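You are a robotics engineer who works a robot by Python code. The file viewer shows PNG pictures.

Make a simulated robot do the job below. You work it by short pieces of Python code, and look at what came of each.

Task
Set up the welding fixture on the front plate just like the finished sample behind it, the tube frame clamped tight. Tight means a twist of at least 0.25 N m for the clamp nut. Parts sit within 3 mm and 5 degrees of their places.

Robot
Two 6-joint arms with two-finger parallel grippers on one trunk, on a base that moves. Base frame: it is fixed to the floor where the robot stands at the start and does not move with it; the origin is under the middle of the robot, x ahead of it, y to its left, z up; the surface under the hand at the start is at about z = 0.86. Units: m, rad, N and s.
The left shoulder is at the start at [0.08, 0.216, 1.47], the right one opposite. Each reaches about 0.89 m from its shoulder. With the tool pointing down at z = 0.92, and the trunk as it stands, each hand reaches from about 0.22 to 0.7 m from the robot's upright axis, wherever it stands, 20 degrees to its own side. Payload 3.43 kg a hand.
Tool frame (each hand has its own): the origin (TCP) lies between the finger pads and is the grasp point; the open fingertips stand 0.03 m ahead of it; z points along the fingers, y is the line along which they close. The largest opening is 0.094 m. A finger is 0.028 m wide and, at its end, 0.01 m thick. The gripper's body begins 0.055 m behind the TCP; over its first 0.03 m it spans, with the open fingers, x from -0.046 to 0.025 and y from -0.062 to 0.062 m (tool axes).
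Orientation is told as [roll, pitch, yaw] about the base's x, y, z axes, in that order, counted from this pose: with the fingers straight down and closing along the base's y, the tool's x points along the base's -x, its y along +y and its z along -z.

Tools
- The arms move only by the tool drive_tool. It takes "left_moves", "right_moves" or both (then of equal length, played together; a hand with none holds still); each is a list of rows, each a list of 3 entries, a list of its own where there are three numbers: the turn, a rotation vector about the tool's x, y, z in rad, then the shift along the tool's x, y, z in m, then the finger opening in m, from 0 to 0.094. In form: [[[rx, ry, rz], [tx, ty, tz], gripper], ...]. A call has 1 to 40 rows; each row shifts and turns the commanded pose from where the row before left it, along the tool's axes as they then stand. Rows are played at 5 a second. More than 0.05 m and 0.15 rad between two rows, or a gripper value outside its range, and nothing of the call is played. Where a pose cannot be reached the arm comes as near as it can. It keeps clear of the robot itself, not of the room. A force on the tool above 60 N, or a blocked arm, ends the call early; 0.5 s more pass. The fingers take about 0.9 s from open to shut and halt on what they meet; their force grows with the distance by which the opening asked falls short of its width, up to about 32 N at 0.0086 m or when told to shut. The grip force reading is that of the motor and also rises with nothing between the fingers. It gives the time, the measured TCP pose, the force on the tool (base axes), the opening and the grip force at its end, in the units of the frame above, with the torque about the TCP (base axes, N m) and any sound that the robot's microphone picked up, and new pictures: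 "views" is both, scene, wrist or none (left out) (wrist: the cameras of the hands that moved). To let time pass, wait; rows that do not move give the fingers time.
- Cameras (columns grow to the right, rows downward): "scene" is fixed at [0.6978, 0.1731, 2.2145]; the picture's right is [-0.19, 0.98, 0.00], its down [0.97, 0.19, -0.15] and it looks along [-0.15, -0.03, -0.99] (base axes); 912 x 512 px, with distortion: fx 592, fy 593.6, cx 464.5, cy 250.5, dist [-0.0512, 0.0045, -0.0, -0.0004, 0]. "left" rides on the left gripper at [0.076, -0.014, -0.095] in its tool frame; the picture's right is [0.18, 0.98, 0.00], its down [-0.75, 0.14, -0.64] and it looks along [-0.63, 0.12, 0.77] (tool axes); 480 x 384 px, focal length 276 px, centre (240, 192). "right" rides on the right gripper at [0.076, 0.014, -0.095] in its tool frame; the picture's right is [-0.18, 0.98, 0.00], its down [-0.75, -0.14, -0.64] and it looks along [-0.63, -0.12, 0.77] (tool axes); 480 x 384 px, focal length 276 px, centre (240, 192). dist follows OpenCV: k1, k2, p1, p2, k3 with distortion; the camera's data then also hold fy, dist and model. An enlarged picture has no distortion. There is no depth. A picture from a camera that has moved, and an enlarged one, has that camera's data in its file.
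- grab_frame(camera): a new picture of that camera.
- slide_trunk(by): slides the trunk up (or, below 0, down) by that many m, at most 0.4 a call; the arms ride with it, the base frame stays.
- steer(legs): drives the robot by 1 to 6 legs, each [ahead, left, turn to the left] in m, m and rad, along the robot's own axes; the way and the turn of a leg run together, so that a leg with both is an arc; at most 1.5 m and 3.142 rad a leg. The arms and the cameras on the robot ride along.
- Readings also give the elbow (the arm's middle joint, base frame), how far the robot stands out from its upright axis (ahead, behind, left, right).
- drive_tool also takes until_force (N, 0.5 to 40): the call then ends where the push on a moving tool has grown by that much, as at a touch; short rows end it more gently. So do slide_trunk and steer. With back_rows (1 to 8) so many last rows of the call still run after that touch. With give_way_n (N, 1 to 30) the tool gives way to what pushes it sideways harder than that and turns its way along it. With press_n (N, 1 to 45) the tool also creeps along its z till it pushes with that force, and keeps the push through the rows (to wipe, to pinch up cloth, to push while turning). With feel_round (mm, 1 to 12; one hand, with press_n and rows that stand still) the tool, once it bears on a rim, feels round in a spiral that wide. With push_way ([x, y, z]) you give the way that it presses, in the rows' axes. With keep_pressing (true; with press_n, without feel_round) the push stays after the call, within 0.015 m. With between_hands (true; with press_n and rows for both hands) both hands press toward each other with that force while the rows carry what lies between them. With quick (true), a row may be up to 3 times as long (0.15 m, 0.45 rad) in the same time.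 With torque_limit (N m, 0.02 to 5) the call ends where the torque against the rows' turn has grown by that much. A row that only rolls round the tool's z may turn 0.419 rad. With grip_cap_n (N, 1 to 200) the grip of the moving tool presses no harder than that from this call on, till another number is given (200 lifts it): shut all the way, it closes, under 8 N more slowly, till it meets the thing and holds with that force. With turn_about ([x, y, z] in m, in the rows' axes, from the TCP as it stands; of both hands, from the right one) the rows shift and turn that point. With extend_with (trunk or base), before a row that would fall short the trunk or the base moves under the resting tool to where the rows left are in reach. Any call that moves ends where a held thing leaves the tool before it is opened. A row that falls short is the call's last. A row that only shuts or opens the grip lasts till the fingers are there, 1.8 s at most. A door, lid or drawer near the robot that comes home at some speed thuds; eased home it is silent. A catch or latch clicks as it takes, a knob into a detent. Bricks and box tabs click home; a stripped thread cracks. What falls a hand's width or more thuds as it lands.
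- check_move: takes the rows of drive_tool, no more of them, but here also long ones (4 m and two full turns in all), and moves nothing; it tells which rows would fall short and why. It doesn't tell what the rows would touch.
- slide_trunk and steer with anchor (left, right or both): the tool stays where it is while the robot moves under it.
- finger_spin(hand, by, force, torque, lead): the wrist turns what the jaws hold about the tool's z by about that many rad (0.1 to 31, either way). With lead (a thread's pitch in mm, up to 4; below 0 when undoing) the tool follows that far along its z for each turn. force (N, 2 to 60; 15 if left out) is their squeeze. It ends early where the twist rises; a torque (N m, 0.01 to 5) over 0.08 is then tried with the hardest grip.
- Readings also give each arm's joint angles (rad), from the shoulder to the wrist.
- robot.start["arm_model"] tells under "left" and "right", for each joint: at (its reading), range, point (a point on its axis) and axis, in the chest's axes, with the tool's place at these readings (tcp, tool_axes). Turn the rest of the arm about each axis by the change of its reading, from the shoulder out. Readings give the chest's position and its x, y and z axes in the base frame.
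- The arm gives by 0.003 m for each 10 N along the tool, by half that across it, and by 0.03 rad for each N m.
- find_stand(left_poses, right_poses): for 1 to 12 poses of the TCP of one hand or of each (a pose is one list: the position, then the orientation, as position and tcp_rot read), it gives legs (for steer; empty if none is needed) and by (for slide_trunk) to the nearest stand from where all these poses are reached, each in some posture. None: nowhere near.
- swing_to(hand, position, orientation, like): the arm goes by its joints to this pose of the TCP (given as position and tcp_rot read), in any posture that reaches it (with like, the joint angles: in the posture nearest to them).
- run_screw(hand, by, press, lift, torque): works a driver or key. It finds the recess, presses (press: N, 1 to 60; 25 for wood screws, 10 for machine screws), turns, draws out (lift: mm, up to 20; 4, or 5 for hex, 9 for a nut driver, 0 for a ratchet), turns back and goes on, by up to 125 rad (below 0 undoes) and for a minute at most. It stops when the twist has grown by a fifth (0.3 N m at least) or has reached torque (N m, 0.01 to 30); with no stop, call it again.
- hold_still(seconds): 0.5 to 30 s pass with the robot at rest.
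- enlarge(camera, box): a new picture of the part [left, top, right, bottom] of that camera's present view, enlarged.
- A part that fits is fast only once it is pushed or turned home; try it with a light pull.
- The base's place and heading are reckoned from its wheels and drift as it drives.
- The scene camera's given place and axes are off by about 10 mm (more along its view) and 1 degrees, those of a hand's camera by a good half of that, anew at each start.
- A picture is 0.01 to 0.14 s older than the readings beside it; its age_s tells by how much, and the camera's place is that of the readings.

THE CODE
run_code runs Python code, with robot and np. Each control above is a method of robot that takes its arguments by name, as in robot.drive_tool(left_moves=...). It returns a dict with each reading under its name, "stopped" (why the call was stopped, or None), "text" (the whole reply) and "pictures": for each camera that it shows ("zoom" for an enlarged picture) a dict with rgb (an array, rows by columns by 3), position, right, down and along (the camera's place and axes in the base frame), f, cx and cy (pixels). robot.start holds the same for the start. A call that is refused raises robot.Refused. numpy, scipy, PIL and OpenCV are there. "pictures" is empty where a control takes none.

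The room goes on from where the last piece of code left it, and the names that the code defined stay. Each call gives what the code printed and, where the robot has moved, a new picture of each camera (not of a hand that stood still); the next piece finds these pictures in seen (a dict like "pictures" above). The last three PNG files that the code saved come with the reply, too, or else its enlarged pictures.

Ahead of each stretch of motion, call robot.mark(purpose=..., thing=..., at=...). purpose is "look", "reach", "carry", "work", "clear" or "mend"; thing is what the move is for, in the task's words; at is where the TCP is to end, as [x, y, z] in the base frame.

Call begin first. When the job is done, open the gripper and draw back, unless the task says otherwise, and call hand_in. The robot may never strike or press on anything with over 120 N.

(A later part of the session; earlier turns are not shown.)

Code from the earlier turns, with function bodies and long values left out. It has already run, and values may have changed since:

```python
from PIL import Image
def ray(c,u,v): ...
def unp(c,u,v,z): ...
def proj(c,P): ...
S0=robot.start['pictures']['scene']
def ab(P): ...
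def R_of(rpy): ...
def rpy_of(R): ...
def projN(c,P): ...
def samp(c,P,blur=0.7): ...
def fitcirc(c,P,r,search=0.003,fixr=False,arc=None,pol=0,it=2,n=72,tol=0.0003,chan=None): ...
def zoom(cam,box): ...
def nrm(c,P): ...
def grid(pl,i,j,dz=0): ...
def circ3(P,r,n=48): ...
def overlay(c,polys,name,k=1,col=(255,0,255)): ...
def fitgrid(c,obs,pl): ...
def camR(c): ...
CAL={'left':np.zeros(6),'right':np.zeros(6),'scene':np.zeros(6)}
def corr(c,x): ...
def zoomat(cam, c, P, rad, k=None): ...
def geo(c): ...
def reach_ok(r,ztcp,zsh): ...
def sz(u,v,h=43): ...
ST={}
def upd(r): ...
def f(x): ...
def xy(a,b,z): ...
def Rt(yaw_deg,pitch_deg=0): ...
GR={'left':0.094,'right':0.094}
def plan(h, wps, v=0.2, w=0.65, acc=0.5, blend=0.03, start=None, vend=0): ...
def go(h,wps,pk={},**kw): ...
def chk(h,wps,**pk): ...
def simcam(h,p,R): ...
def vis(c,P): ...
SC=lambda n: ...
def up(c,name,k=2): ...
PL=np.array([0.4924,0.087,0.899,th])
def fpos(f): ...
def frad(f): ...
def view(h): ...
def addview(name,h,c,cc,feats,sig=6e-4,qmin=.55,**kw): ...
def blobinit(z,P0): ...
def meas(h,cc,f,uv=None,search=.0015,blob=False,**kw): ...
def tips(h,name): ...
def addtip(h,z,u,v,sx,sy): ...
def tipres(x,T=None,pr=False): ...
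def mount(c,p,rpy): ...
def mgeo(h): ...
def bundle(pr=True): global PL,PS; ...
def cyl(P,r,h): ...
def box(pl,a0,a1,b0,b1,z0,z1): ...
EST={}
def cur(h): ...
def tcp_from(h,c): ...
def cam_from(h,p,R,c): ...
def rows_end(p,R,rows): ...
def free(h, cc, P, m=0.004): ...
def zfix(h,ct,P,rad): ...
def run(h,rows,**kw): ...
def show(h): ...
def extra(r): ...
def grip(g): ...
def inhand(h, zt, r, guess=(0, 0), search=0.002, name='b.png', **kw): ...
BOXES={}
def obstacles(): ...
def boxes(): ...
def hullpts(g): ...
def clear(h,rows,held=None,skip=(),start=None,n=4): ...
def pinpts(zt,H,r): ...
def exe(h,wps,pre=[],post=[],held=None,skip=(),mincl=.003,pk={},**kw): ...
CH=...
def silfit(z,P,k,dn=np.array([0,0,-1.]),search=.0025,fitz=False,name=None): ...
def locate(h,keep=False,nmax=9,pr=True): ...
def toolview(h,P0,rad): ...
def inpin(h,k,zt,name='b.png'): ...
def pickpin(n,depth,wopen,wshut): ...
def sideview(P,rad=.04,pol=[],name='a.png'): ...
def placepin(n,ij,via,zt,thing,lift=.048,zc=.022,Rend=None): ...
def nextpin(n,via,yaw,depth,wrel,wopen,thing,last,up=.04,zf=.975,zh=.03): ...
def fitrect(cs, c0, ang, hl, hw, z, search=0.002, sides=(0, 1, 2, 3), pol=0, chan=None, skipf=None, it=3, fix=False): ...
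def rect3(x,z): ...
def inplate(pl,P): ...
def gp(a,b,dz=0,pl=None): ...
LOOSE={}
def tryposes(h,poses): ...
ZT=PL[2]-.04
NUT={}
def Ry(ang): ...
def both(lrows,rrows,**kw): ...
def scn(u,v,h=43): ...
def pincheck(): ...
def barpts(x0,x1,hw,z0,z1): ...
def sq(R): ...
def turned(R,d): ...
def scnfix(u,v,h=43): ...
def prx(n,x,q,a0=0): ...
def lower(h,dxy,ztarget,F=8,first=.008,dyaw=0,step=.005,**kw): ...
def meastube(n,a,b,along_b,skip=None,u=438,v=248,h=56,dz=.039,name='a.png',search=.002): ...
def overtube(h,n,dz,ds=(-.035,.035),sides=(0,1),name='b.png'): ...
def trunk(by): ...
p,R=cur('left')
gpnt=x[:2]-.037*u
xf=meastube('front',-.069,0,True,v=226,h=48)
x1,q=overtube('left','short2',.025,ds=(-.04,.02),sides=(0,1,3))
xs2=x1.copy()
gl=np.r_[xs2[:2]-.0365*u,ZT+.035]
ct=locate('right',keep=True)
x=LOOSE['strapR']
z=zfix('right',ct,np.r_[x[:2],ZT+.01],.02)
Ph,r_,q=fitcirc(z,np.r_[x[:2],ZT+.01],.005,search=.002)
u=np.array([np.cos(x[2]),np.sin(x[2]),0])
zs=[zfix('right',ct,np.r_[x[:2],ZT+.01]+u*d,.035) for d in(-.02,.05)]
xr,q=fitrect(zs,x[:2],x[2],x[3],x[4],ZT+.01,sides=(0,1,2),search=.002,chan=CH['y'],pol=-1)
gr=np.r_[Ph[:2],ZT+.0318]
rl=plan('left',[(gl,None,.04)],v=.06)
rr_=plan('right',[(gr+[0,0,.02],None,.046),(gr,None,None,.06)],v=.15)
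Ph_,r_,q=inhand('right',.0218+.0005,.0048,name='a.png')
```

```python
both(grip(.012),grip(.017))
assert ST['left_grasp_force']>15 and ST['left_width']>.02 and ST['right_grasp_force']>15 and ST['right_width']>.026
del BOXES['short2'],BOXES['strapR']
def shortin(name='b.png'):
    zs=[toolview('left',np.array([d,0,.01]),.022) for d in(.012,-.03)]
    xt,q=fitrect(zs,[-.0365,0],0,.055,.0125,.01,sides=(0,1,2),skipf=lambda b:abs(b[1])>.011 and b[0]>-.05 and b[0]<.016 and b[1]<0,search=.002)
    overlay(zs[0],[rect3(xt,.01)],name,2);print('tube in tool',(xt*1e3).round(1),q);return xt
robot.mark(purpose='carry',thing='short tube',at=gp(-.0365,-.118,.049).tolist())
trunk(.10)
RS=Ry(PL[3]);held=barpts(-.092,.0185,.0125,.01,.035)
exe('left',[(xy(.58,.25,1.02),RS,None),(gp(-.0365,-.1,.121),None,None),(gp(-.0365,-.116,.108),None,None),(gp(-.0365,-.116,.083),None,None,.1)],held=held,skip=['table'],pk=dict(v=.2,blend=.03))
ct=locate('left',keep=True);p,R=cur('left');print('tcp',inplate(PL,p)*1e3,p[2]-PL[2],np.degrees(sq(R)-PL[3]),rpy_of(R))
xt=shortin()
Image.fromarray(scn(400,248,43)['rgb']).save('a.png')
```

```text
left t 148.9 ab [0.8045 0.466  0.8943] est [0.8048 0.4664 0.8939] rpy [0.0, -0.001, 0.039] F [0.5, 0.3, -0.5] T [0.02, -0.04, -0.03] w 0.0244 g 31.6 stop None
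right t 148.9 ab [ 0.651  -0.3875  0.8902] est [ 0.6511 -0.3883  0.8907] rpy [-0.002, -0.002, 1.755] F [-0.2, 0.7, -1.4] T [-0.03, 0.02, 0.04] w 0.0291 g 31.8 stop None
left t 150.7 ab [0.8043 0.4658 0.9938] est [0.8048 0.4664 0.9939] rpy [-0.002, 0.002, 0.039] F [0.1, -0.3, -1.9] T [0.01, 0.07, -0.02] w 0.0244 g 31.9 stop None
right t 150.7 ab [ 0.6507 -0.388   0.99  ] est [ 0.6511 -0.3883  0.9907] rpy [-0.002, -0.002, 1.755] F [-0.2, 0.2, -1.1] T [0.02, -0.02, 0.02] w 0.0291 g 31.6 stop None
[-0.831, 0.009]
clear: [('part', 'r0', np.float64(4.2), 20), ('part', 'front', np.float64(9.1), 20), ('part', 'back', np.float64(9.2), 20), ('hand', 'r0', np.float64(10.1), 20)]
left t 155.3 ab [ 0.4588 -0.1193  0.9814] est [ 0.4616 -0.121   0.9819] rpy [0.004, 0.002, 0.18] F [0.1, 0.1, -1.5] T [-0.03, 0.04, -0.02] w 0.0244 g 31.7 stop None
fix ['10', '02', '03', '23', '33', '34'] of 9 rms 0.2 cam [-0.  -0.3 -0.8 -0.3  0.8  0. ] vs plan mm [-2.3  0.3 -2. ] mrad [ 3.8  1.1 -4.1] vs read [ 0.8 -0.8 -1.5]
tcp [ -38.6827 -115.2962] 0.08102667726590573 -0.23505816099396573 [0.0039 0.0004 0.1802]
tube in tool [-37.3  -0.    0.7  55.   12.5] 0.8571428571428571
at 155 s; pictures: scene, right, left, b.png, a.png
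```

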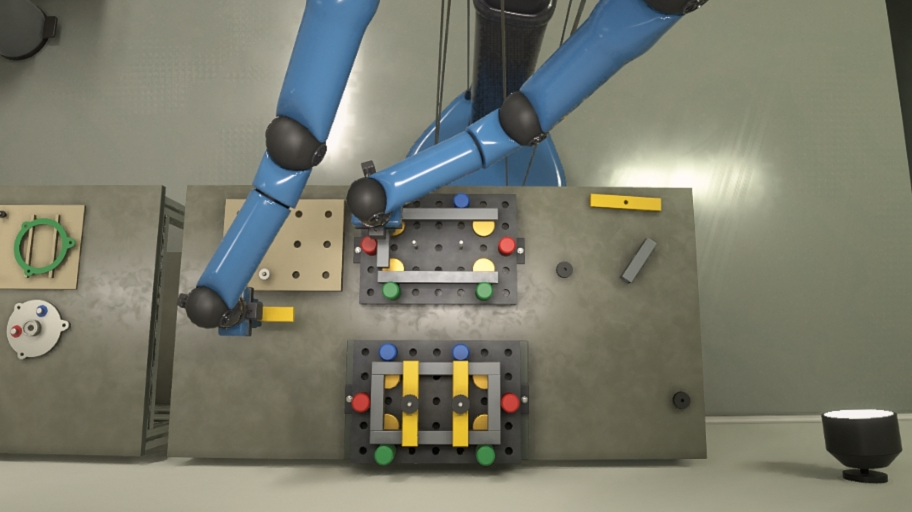

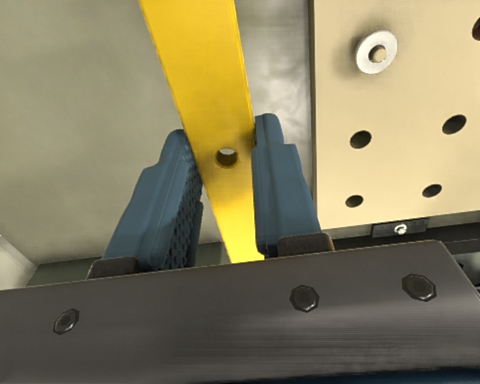

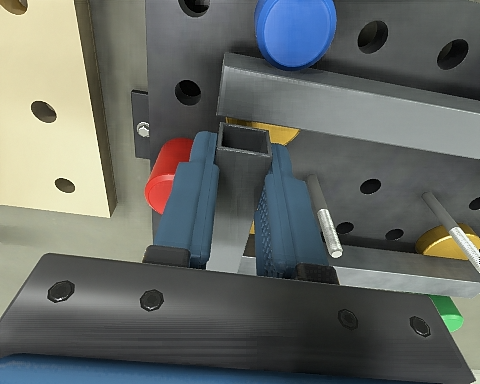

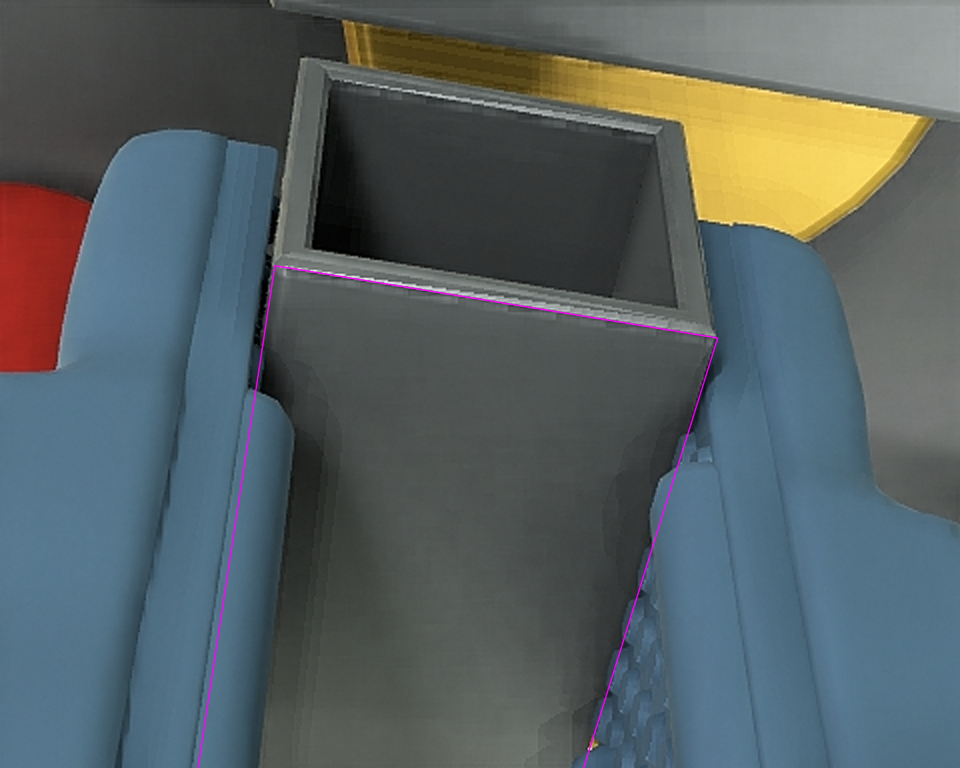

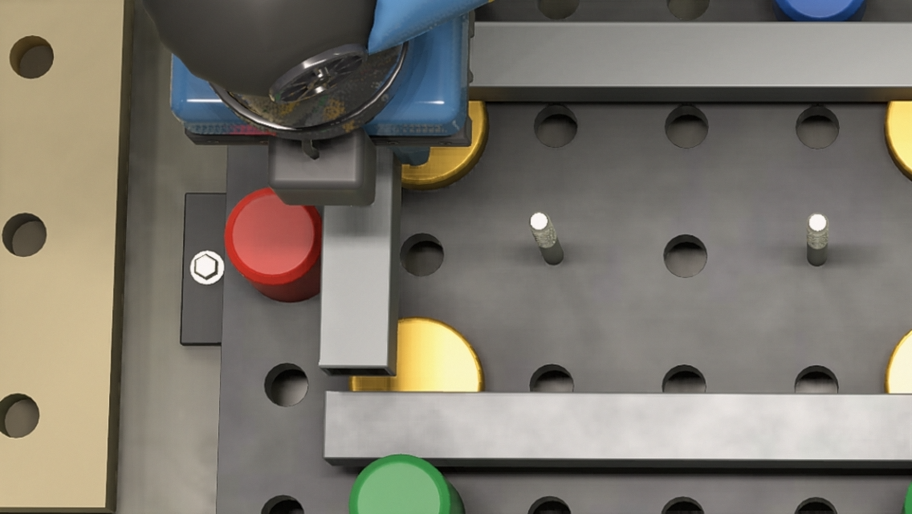

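```python
def shortpos(b0,u):
    p,R=cur('left');c=scnfix(u,248,43);zt=p[2]-.010;pc=p+R@np.array([-.0368,0,.01])
    x,q=fitrect(c,pc[:2],sq(R),.0547,.0123,zt,sides=(0,1,2),search=.002,skipf=lambda P:inplate(PL,P)[0]<.012,fix=True);prx('scene',x,q);print('by hand',inplate(PL,pc)*1e3,'bottom',(zt-.025-PL[2])*1e3)
    overlay(c,[rect3(x,zt)],'a.png');return x,pc
x,pc=shortpos(-.118,400)
p,R=cur('left');d=gp(.0003,-.118)[:2]-(x[:2]+pc[:2])/2;print(d)
run('left',[[[0,0,0],(R.T@np.r_[d*f,dz]).tolist(),GR['left']] for f,dz in[(.6,-.002),(.4,-.002)]])
ct=locate('left');x,pc=shortpos(-.118,400)
```

```text
scene ref 6 [ 0.12 -0.03] scene [  -2.7 -115.6] deg -0.01 [109.4  24.2] 1.0
by hand [  -1.8867 -115.4079] bottom 46.026677265905704
[ 0.003 -0.002]
left t 156.1 ab [ 0.4623 -0.1231  0.9759] est [ 0.462  -0.1228  0.9759] rpy [0.008, 0.001, 0.18] F [0.4, 0.6, -1.1] T [0.02, 0.06, 0.01] w 0.0244 g 32.1 stop None
fix ['10', '02', '23', '33', '34'] of 7 rms 0.2 cam [-0.6  0.4 -0.9 -0.6 -0.2  0.5] vs plan mm [ 0.2 -0.9 -0.8] mrad [ 1.2 -0.2  0.1] vs read [-0.1 -0.6 -0.8]
scene ref 6 [ 0.12 -0.02] scene [   0.7 -119. ] deg 0.08 [109.4  24.1] 0.91
by hand [   0.7584 -118.8217] bottom 41.260642616077206
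at 156 s; pictures: scene, left, a.png
```

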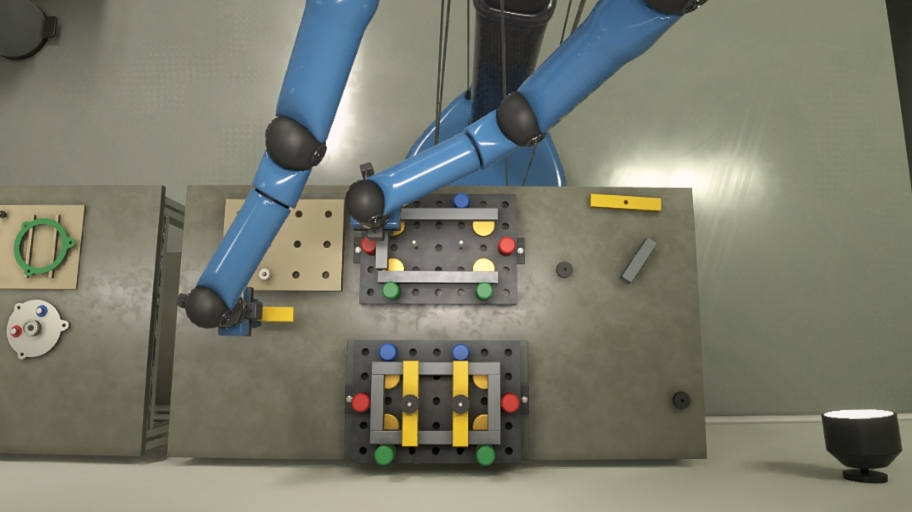

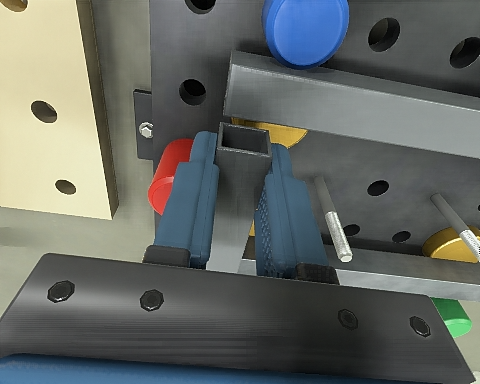

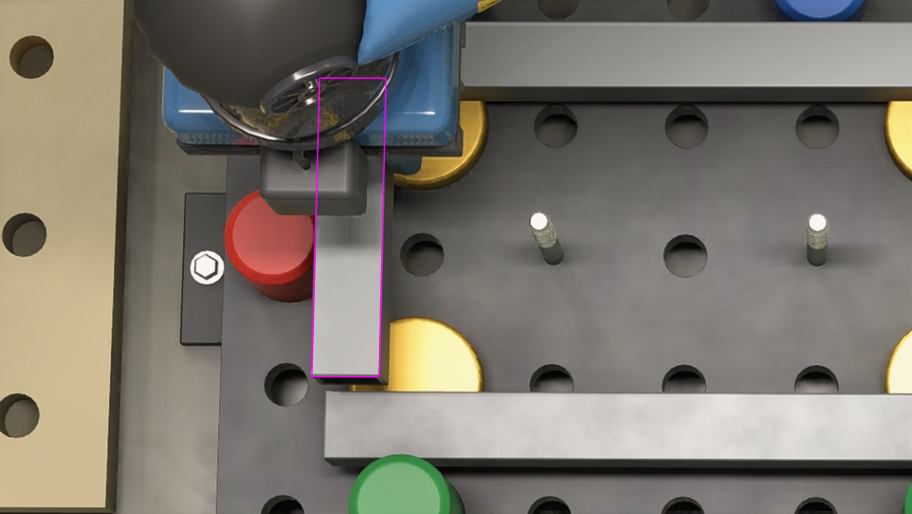

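```python
lower('left',(gp(-.0002,.0008)-gp(0,0))[:2],PL[2]+.049-.003,F=6,first=.005)
ct=locate('left');x,pc=shortpos(-.118,400)
```

```text
left t 158.4 ab [ 0.4621 -0.1229  0.9495] est [ 0.4622 -0.1222  0.9486] rpy [0.005, -0.001, 0.178] F [-0.2, 0.4, -3.0] T [-0.04, 0.09, 0.0] w 0.0244 g 31.9 stop stopped in row 7 (left hand): the force on the tool changed by as much as was asked; the commanded pose now lies on the row's line, as far along as the tool got
  >> stopped in row 7 (left hand): the force on the tool changed by as much as was asked; the commanded pose now lies on the row's line, as far along as the tool got
fix ['10', '02', '23'] of 5 rms 0.3 cam [-1.3  0.1 -0.  -0.7 -0.2  0.4] vs plan mm [ 0.6 -0.4 -0.7] mrad [ 0.3 -0.6 -0.4] vs read [ 0.5  0.3 -1.7]
scene ref 6 [ 0.11 -0.02] scene [   2.4 -118. ] deg -0.15 [109.4  24.1] 1.0
by hand [   1.4058 -117.8785] bottom 13.958214671836666
at 158 s; pictures: scene, left, a.png
```

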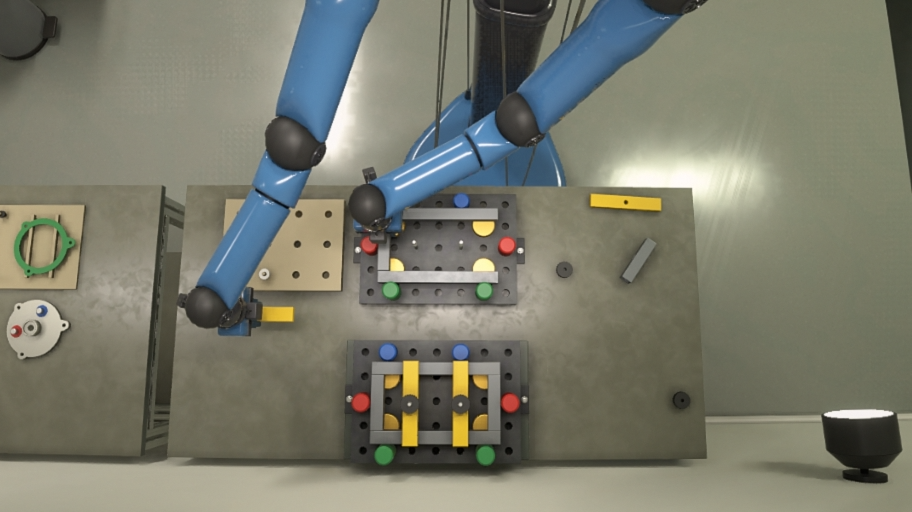

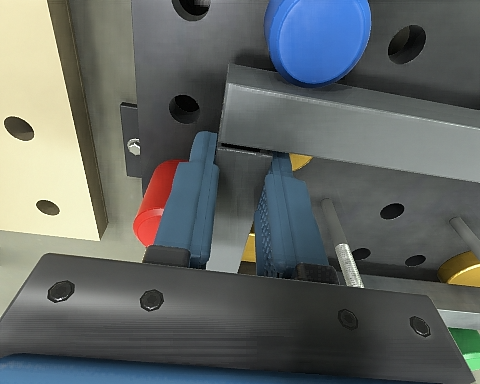

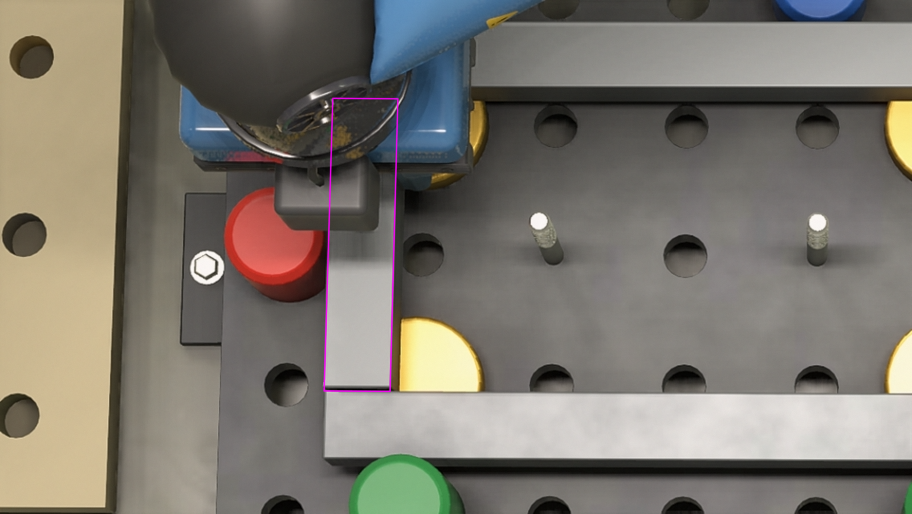

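```python
BOXES['sr']=(gp(.0014,-.118,.039),PL[3],.055,.0125)
p,R=cur('left');robot.mark(purpose='clear',thing='short tube',at=(p+[0,0,.045]).tolist());run('left',grip(.037))
x=LOOSE['short1'];u=np.array([np.cos(x[2]),np.sin(x[2])]);gpnt=x[:2]-.0365*u;hv=np.r_[gpnt,ZT+.07]
robot.mark(purpose='reach',thing='second short tube',at=[*gpnt,ZT+.035])
exe('left',[(p+[0,0,.046],None,None,.13),(gp(-.042,.16,.096),None,None),(hv+[0,0,.03],Ry(x[2]),.045),(hv,None,None)],skip=['table'],pk=dict(v=.24,blend=.03))
x1,q=overtube('left','short1',.025,ds=(-.04,.02),sides=(0,1,3))
xsr=meastube('short right',.001,-.118,False,u=400,h=43,search=.001)
```

```text
left t 159.1 ab [ 0.4621 -0.1228  0.949 ] est [ 0.4627 -0.1227  0.9478] rpy [0.005, -0.001, 0.178] F [0.1, 0.0, 0.5] T [0.01, 0.01, 0.01] w 0.0375 g 0.1 stop None
clear: [('hand', 'r0', np.float64(3.7), 0), ('hand', 'sr', np.float64(5.2), 1), ('hand', 'front', np.float64(7.4), 0), ('hand', 'y0', np.float64(7.9), 0)]
left t 163.1 ab [0.4912 0.4742 0.9294] est [0.4931 0.4728 0.9289] rpy [0.002, 0.006, -0.43] F [0.8, -0.7, -0.3] T [0.01, 0.02, 0.0] w 0.0444 g 0.1 stop None
short1 seen-expected [-1.2  1.2  2.2 -0.   0.2] w 24.9 q 0.78 tool yaw off -0.0028
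scene ref 7 [0.09 0.01] short right [   0.8 -117.8] deg -0.18 [109.2  24.2] 1.0
at 163 s; pictures: scene, left, b.png, a.png
```

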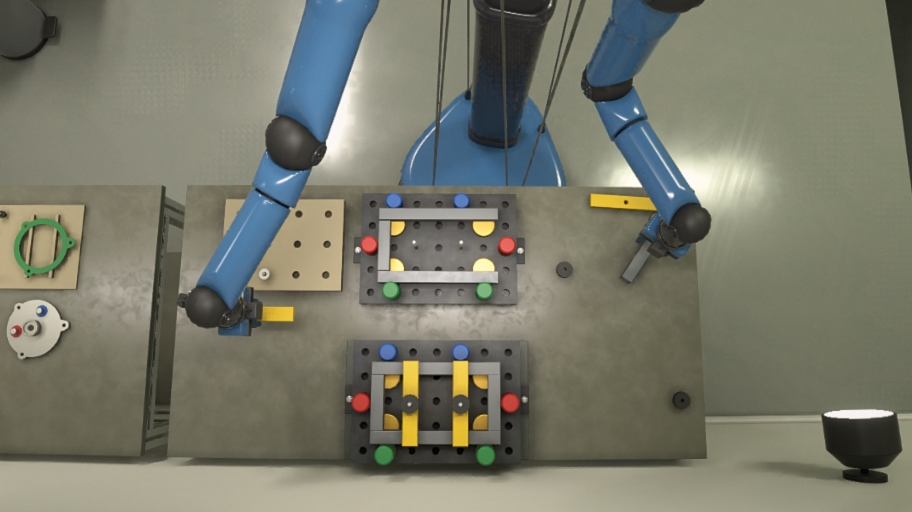

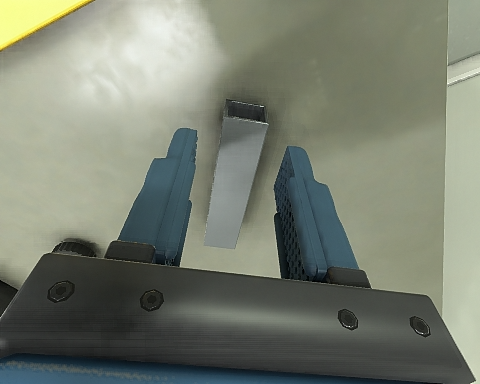

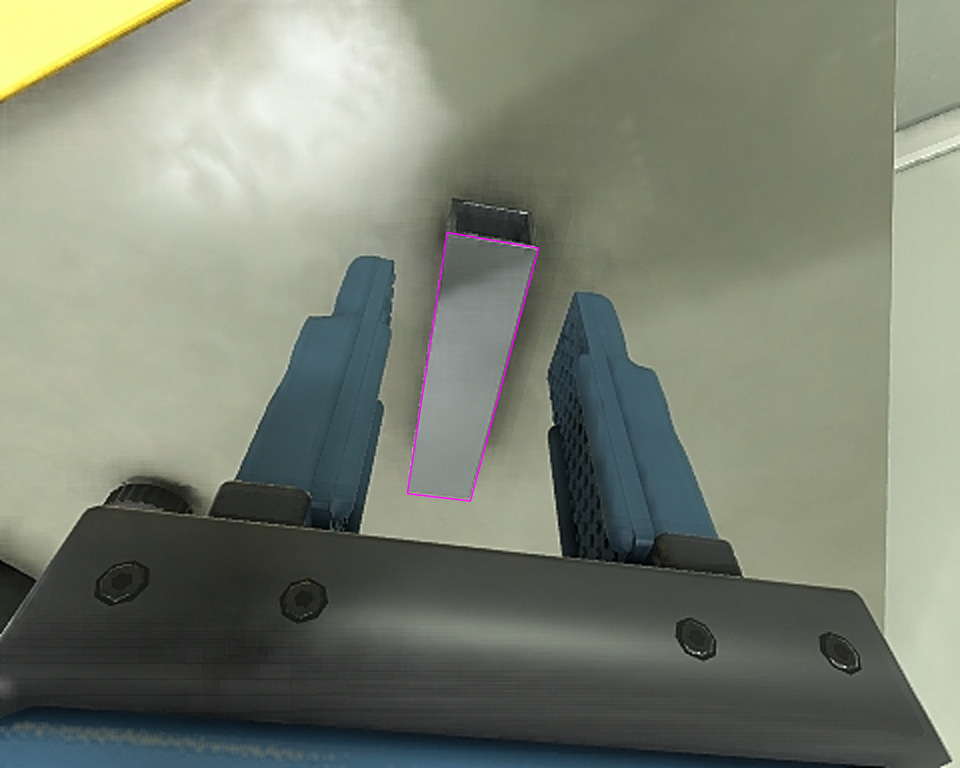

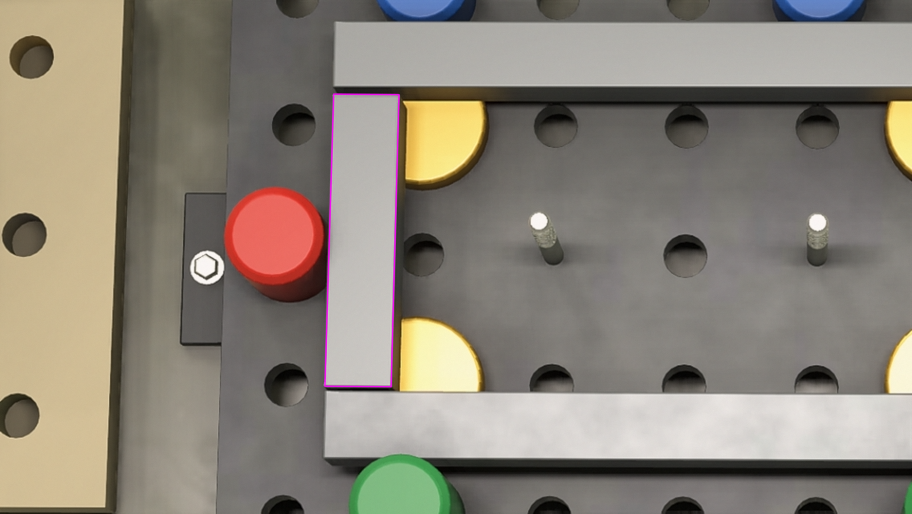

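```python
u=np.array([np.cos(x1[2]),np.sin(x1[2])])
exe('left',[(np.r_[x1[:2]-.0365*u,ZT+.035],None,.04)],post=grip(.012),skip=['table','short1'],pk=dict(v=.1))
assert ST['left_grasp_force']>15 and ST['left_width']>.02
del BOXES['short1']
xt=shortin();ox=xt[0]+.0005
p,R=cur('left');robot.mark(purpose='carry',thing='second short tube',at=gp(ox,.118,.049).tolist())
exe('left',[(p+[0,0,.05],None,None,.13),(gp(ox,.21,.098),RS,None),(gp(ox,.116,.099),None,None),(gp(ox,.116,.083),None,None,.1)],held=held,skip=['table'],pk=dict(v=.2,blend=.03))
ct=locate('left',keep=True);p,R=cur('left');print('tcp',inplate(PL,p)*1e3,p[2]-PL[2],np.degrees(sq(R)-PL[3]),rpy_of(R))
def shortpos(ox,u):
    p,R=cur('left');c=scnfix(u,248,43);zt=p[2]-.010;pc=p+R@np.array([ox,0,.01])
    x,q=fitrect(c,pc[:2],sq(R),.0547,.0123,zt,sides=(0,1,2),search=.0015,skipf=lambda P:inplate(PL,P)[0]<.012,fix=True);prx('scene',x,q);print('by hand',inplate(PL,pc)*1e3,'bottom',(zt-.025-PL[2])*1e3)
    overlay(c,[rect3(x,zt)],'a.png');return x,pc
x,pc=shortpos(ox,476)
```

```text
clear: [('hand', 'strapL', np.float64(61.2), 1), ('hand', 'nut1', np.float64(123.4), 2), ('hand', 'plate', np.float64(232.2), 2), ('hand', 'r1', np.float64(234.0), 2)]
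left t 164.7 ab [0.4939 0.4747 0.8949] est [0.4921 0.4742 0.8939] rpy [0.0, 0.006, -0.43] F [0.7, 0.2, -0.3] T [-0.01, 0.01, -0.01] w 0.0243 g 32.1 stop None
tube in tool [-36.   -0.2  -3.3  55.   12.4] 0.803921568627451
clear: [('part', 'r1', np.float64(4.1), 13), ('part', 'back', np.float64(9.0), 13), ('hand', 'r1', np.float64(9.5), 13), ('part', 'front', np.float64(9.7), 13)]
left t 168.0 ab [0.4666 0.1107 0.9847] est [0.4659 0.111  0.9834] rpy [0.0, 0.003, 0.181] F [-1.0, 0.0, -1.6] T [0.0, 0.05, -0.01] w 0.0243 g 31.6 stop None
fix ['06', '16', '23', '34', '33', '32'] of 10 rms 0.2 cam [-0.3  0.5 -0.8 -0.4 -0.3 -0.7] vs plan mm [-0.7 -0.1 -0.3] mrad [-0.5 -0.6  0.3] vs read [-1.5  0.1 -1.7]
tcp [-33.6384 115.9985] 0.08416138927041639 -0.1675065684353663 [-0.0022  0.0008  0.1814]
scene ref 5 [0.13 0.05] scene [  2.6 115.7] deg -0.37 [109.4  24.1] 1.0
by hand [  1.8191 115.8729] bottom 49.16138927041636
at 168 s; pictures: scene, left, b.png, a.png
```

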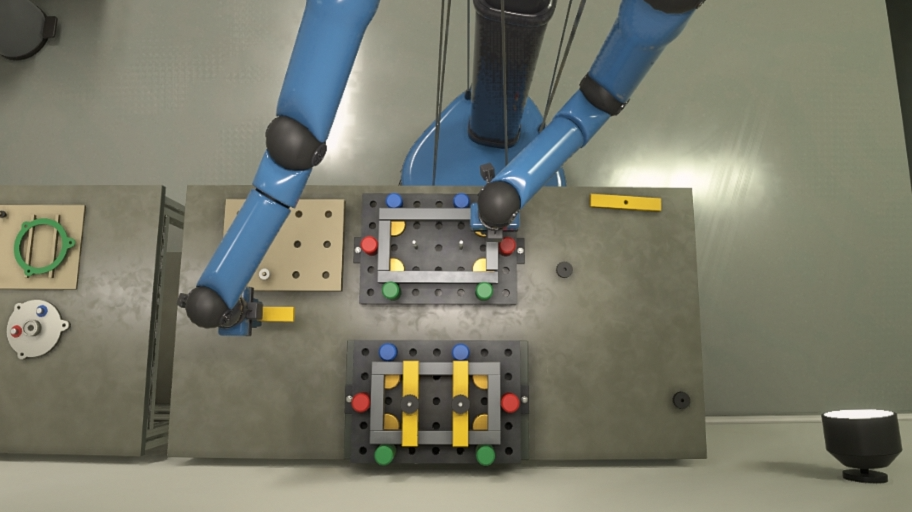

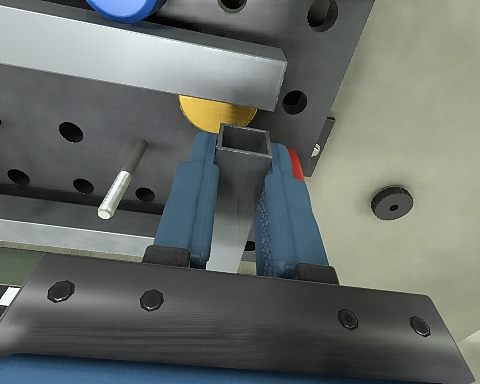

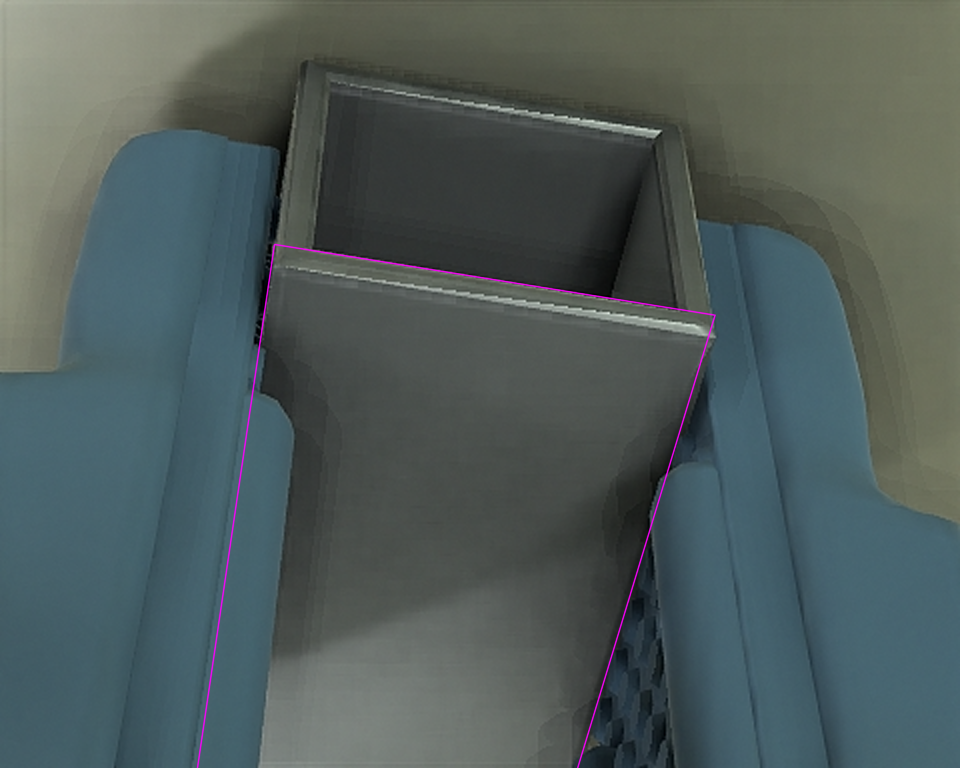

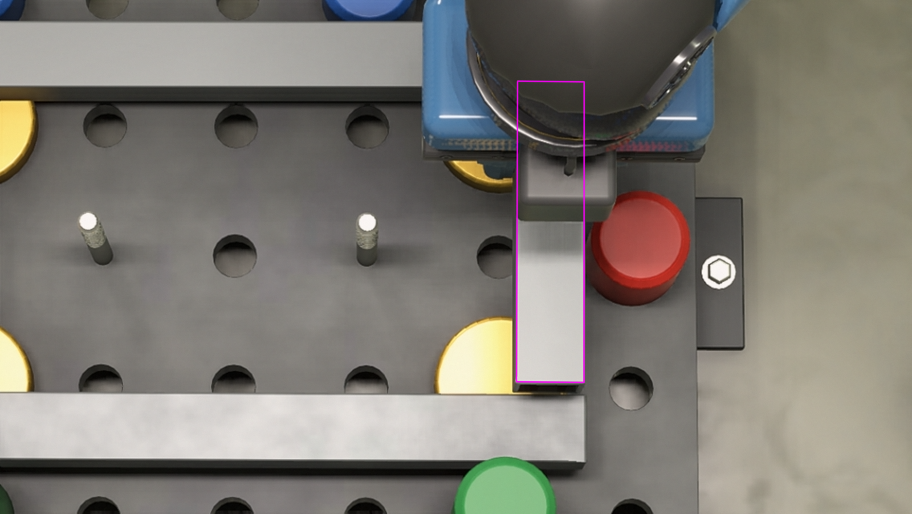

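```python
ox=-.0368;p,R=cur('left');d=(gp(-.0029,.0022)-gp(0,0))[:2]
run('left',[[[0,0,0],(R.T@np.r_[d*f,dz]).tolist(),GR['left']] for f,dz in[(.6,-.003),(.4,-.004)]])
ct=locate('left');x,pc=shortpos(ox,476)
e=np.array([-.0001,.118])-inplate(PL,(x[:2]+pc[:2])/2);print('left to go',e*1e3)
assert np.abs(e).max()<.0016
lower('left',(gp(*e)-gp(0,0))[:2],PL[2]+.049-.003,F=6,first=.004)
ct=locate('left');x,pc=shortpos(ox,476)
```

```text
left t 168.8 ab [0.4618 0.1137 0.977 ] est [0.4623 0.1132 0.976 ] rpy [0.0, 0.002, 0.18] F [0.4, 0.5, -0.3] T [-0.01, 0.05, 0.01] w 0.0243 g 31.8 stop None
fix ['06', '16', '23', '34', '33'] of 9 rms 0.2 cam [-0.8  0.4 -0.9 -0.4 -0.4 -0.7] vs plan mm [-0.  -0.6  0. ] mrad [ 0.2 -0.1 -0.1] vs read [ 0.6 -0.9 -0.9]
scene ref 6 [0.11 0.05] scene [  0.4 117.2] deg -0.34 [109.4  24.1] 0.93
by hand [  0.0972 117.4525] bottom 42.178795260209625
left to go [-0.3433  0.6779]
left t 170.9 ab [0.4624 0.1132 0.9485] est [0.4623 0.1125 0.948 ] rpy [0.0, 0.003, 0.18] F [0.6, 0.6, -0.7] T [0.03, 0.02, -0.02] w 0.0243 g 31.4 stop stopped in row 7 (left hand): the force on the tool changed by as much as was asked; the commanded pose now lies on the row's line, as far along as the tool got
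  >> stopped in row 7 (left hand): the force on the tool changed by as much as was asked; the commanded pose now lies on the row's line, as far along as the tool got
fix ['05', '06', '16', '23', '34', '33'] of 8 rms 1.1 cam [ 0.4  0.4 -0.1 -0.6  0.9 -0.8] vs plan mm [ 0.1 -0.1 -0.1] mrad [ 0.4 -0.4  1.2] vs read [ 0.2 -0.8 -0.6]
scene ref 5 [0.12 0.05] scene [  0. 117.] deg -0.4 [109.4  24. ] 1.0
by hand [  0.3753 117.1917] bottom 14.018678262788242
at 171 s; pictures: scene, left, a.png
```

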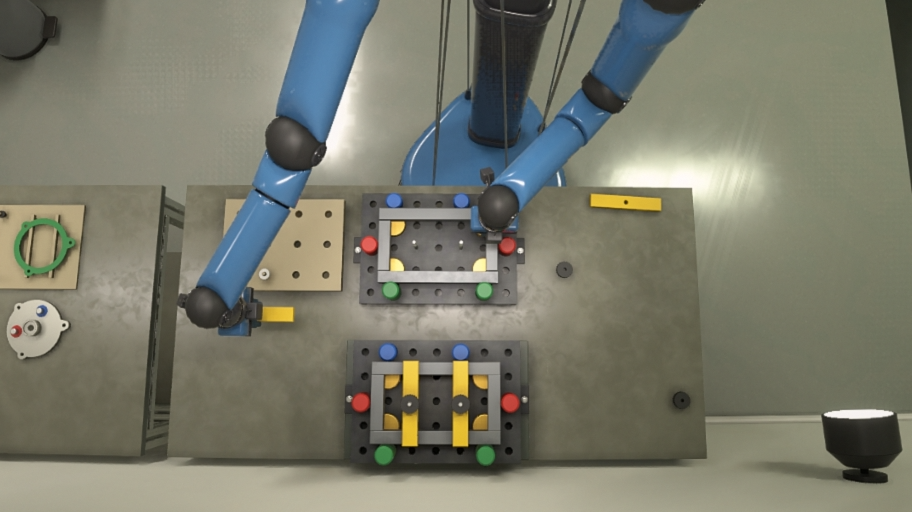

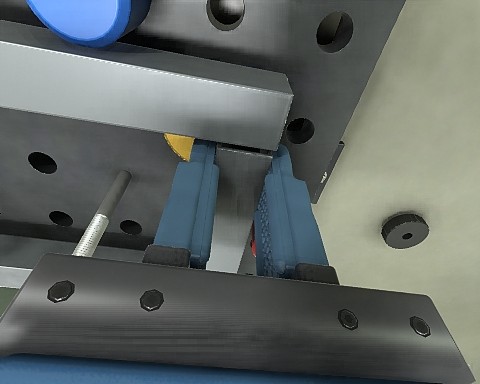

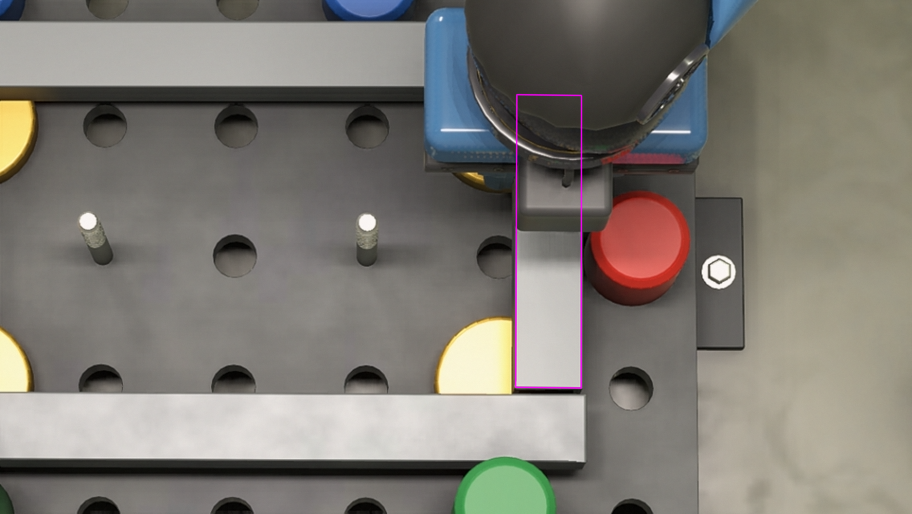

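```python
BOXES['sl']=(gp(0,.117,.039),PL[3],.055,.0125)
p,R=cur('left');robot.mark(purpose='clear',thing='second short tube',at=(p+[0,0,.045]).tolist());run('left',grip(.037))
def strapin(h,name='b.png'):
    zs=[toolview(h,np.array([d,0,.022]),.025) for d in(.05,.025)]
    xt,q=fitrect(zs,[0,0],0,.083,.015,.022,sides=(0,1),skipf=lambda b:b[0]<.02,chan=CH['y'],pol=-1);print('strap in tool',(xt*1e3).round(1),q)
    P,r_,q=inhand(h,.0228,.0049,name=name);return P,xt[2]
Pin,an=strapin('right')
NUT['nut2']=NUT['nut2'];hvN=np.r_[NUT['nut2'][:2],1.15]
rl=plan('left',[(p+[0,0,.05],None,None,.13),(xy(.64,.36,1.02),None,None),(xy(.79,.5,1.07),None,None),(hvN,Rt(10),.056)],v=.22)
S1_=grid(PL,2,2,.0742);hv=S1_+[0,0,.0318+.008]
strap=barpts(-.083,.083,.015,.0218,.0318)
rr_=plan('right',[(xy(.54,-.24,1.022),Rt(35),None),(hv+[0,0,.012],RS,None),(hv,None,None,.1)],v=.17)
clear('left',rl);clear('right',rr_,strap);print(len(rl),len(rr_))
robot.mark(purpose='carry',thing='clamp strap',at=gp(0,-.05,.039+.0318).tolist())
both(rl,rr_)
ct=locate('right',keep=True);Pin,an=strapin('right');p,R=cur('right')
hb=p+R@(Pin+[0,0,.009]);print('hole - stud',(hb-S1_)*1e3,'yaw',np.degrees(sq(R)-an-PL[3]),rpy_of(R))
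```

```text
left t 171.7 ab [0.462  0.1138 0.9488] est [0.4624 0.1124 0.9479] rpy [0.0, 0.002, 0.18] F [1.1, 0.1, -0.4] T [0.03, 0.01, 0.02] w 0.0372 g 0.0 stop None
strap in tool [-0.  -0.  -3.2 83.  15.1] 1.0
in tool [-0.91 -0.24 22.8 ] r 5.01 q 0.79 by radius [ 0.57  0.17 20.44]
clear: [('hand', 'r1', np.float64(4.4), 0), ('hand', 'sl', np.float64(5.5), 1), ('hand', 'front', np.float64(6.9), 0), ('hand', 'y3', np.float64(7.9), 0)]
clear: [('part', 'stud', np.float64(8.2), 14), ('hand', 'stud', np.float64(14.9), 14), ('part', 'g0', np.float64(30.5), 14), ('part', 'back', np.float64(43.2), 14)]
18 15
left t 175.7 ab [0.8325 0.5395 1.15  ] est [0.8363 0.5368 1.15  ] rpy [0.0, 0.0, 0.367] F [0.5, -0.4, -0.4] T [0.01, 0.01, 0.01] w 0.0562 g 0.0 stop None
right t 175.7 ab [ 0.4967 -0.0541  1.0139] est [ 0.4983 -0.0551  1.0129] rpy [0.005, -0.005, 0.188] F [0.0, -0.2, -2.0] T [0.05, -0.01, 0.03] w 0.0291 g 32.0 stop None
fix ['23', '21', '34', '25'] of 6 rms 0.2 cam [-0.1  0.2 -0.2 -0.2 -0.1 -0.3] vs plan mm [-1.4 -0.4  1.3] mrad [ 7.4 -4.5  3.1] vs read [ 0.4 -1.   0.3]
strap in tool [ 0.  -0.5  7.1 83.  15.3] 1.0
in tool [-1.11 -0.32 22.8 ] r 4.98 q 0.67 by radius [-0.02 -0.01 21.05]
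hole - stud [-0.0551 -0.2484  9.337 ] yaw -0.22811690608134066 [ 0.0065 -0.0058  0.1874]
at 176 s; pictures: scene, right, left, b.png
```

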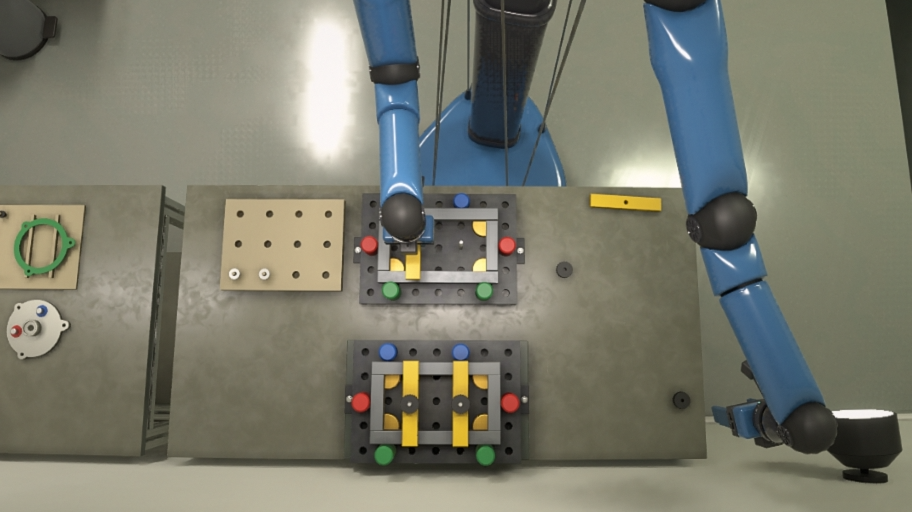

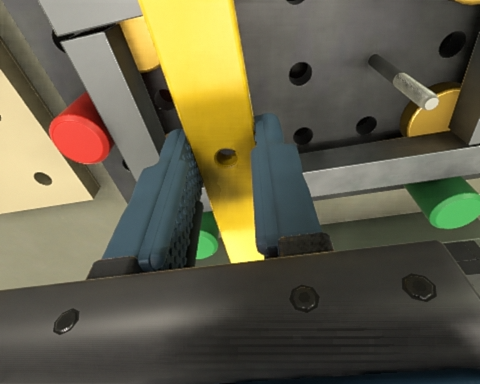

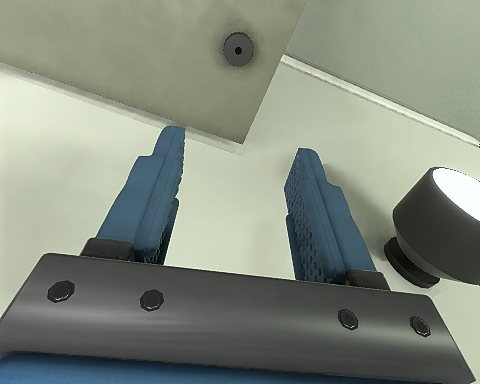

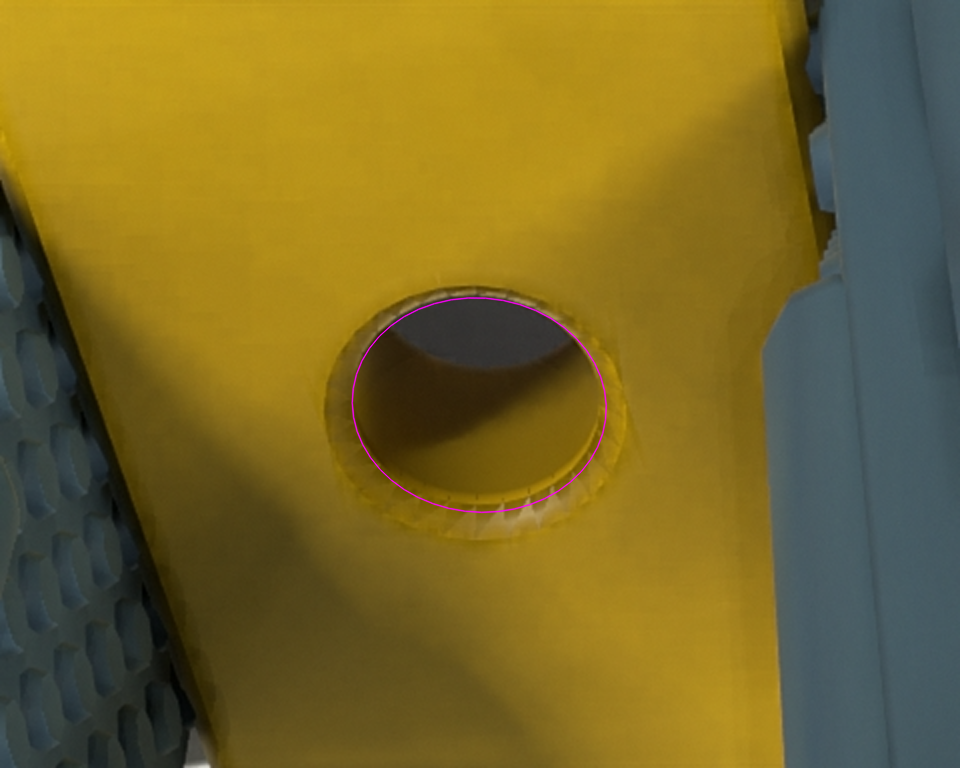

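```python
def tri(c1,uv1,c2,uv2):
    d1,d2=ray(c1,*uv1),ray(c2,*uv2);o1,o2=np.array(c1['position']),np.array(c2['position']);t=np.linalg.lstsq(np.c_[d1,-d2],o2-o1,rcond=None)[0];return (o1+d1*t[0]+o2+d2*t[1])/2,np.linalg.norm(o1+d1*t[0]-o2-d2*t[1])
S1=corr(S0,CAL['scene']);cl2=view('left')[1]
for a,b in[((865,476),(405,265)),((860,414),(476,192))]:
    P,e=tri(S1,a,cl2,b);print('lamp',ab(P),e)
lower('right',(S1_-hb)[:2],PL[2]+.039+.0318-.003,F=5)
ct=locate('right');print('tcp height',cur('right')[0][2]-PL[2])
Image.fromarray(zfix('right',ct,gp(0,-.05,.05),.05)['rgb']).resize((960,768)).save('a.png')
```

```text
lamp [0.9816 0.8532 1.006 ] 0.009383142648380033
lamp [0.8642 0.8892 0.9579] 0.0034169281286813434
right t 178.4 ab [ 0.4973 -0.0547  0.9689] est [ 0.4974 -0.0549  0.9697] rpy [0.005, -0.005, 0.188] F [3.1, 0.7, -1.4] T [-0.02, 0.02, 0.01] w 0.0291 g 32.0 stop stopped in row 10 (right hand): the force on the tool changed by as much as was asked; the commanded pose now lies on the row's line, as far along as the tool got
  >> stopped in row 10 (right hand): the force on the tool changed by as much as was asked; the commanded pose now lies on the row's line, as far along as the tool got
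fix ['23', '34'] of 5 rms 0.2 cam [-0.  -0.2  0.   0.1 -0.2  0.2] vs plan mm [ 0.  -0.2  0.6] mrad [-0.   0.2 -0.3] vs read [ 0.2 -0.4  1.4]
tcp height 0.07142902347758828
at 178 s; pictures: scene, right, a.png
```

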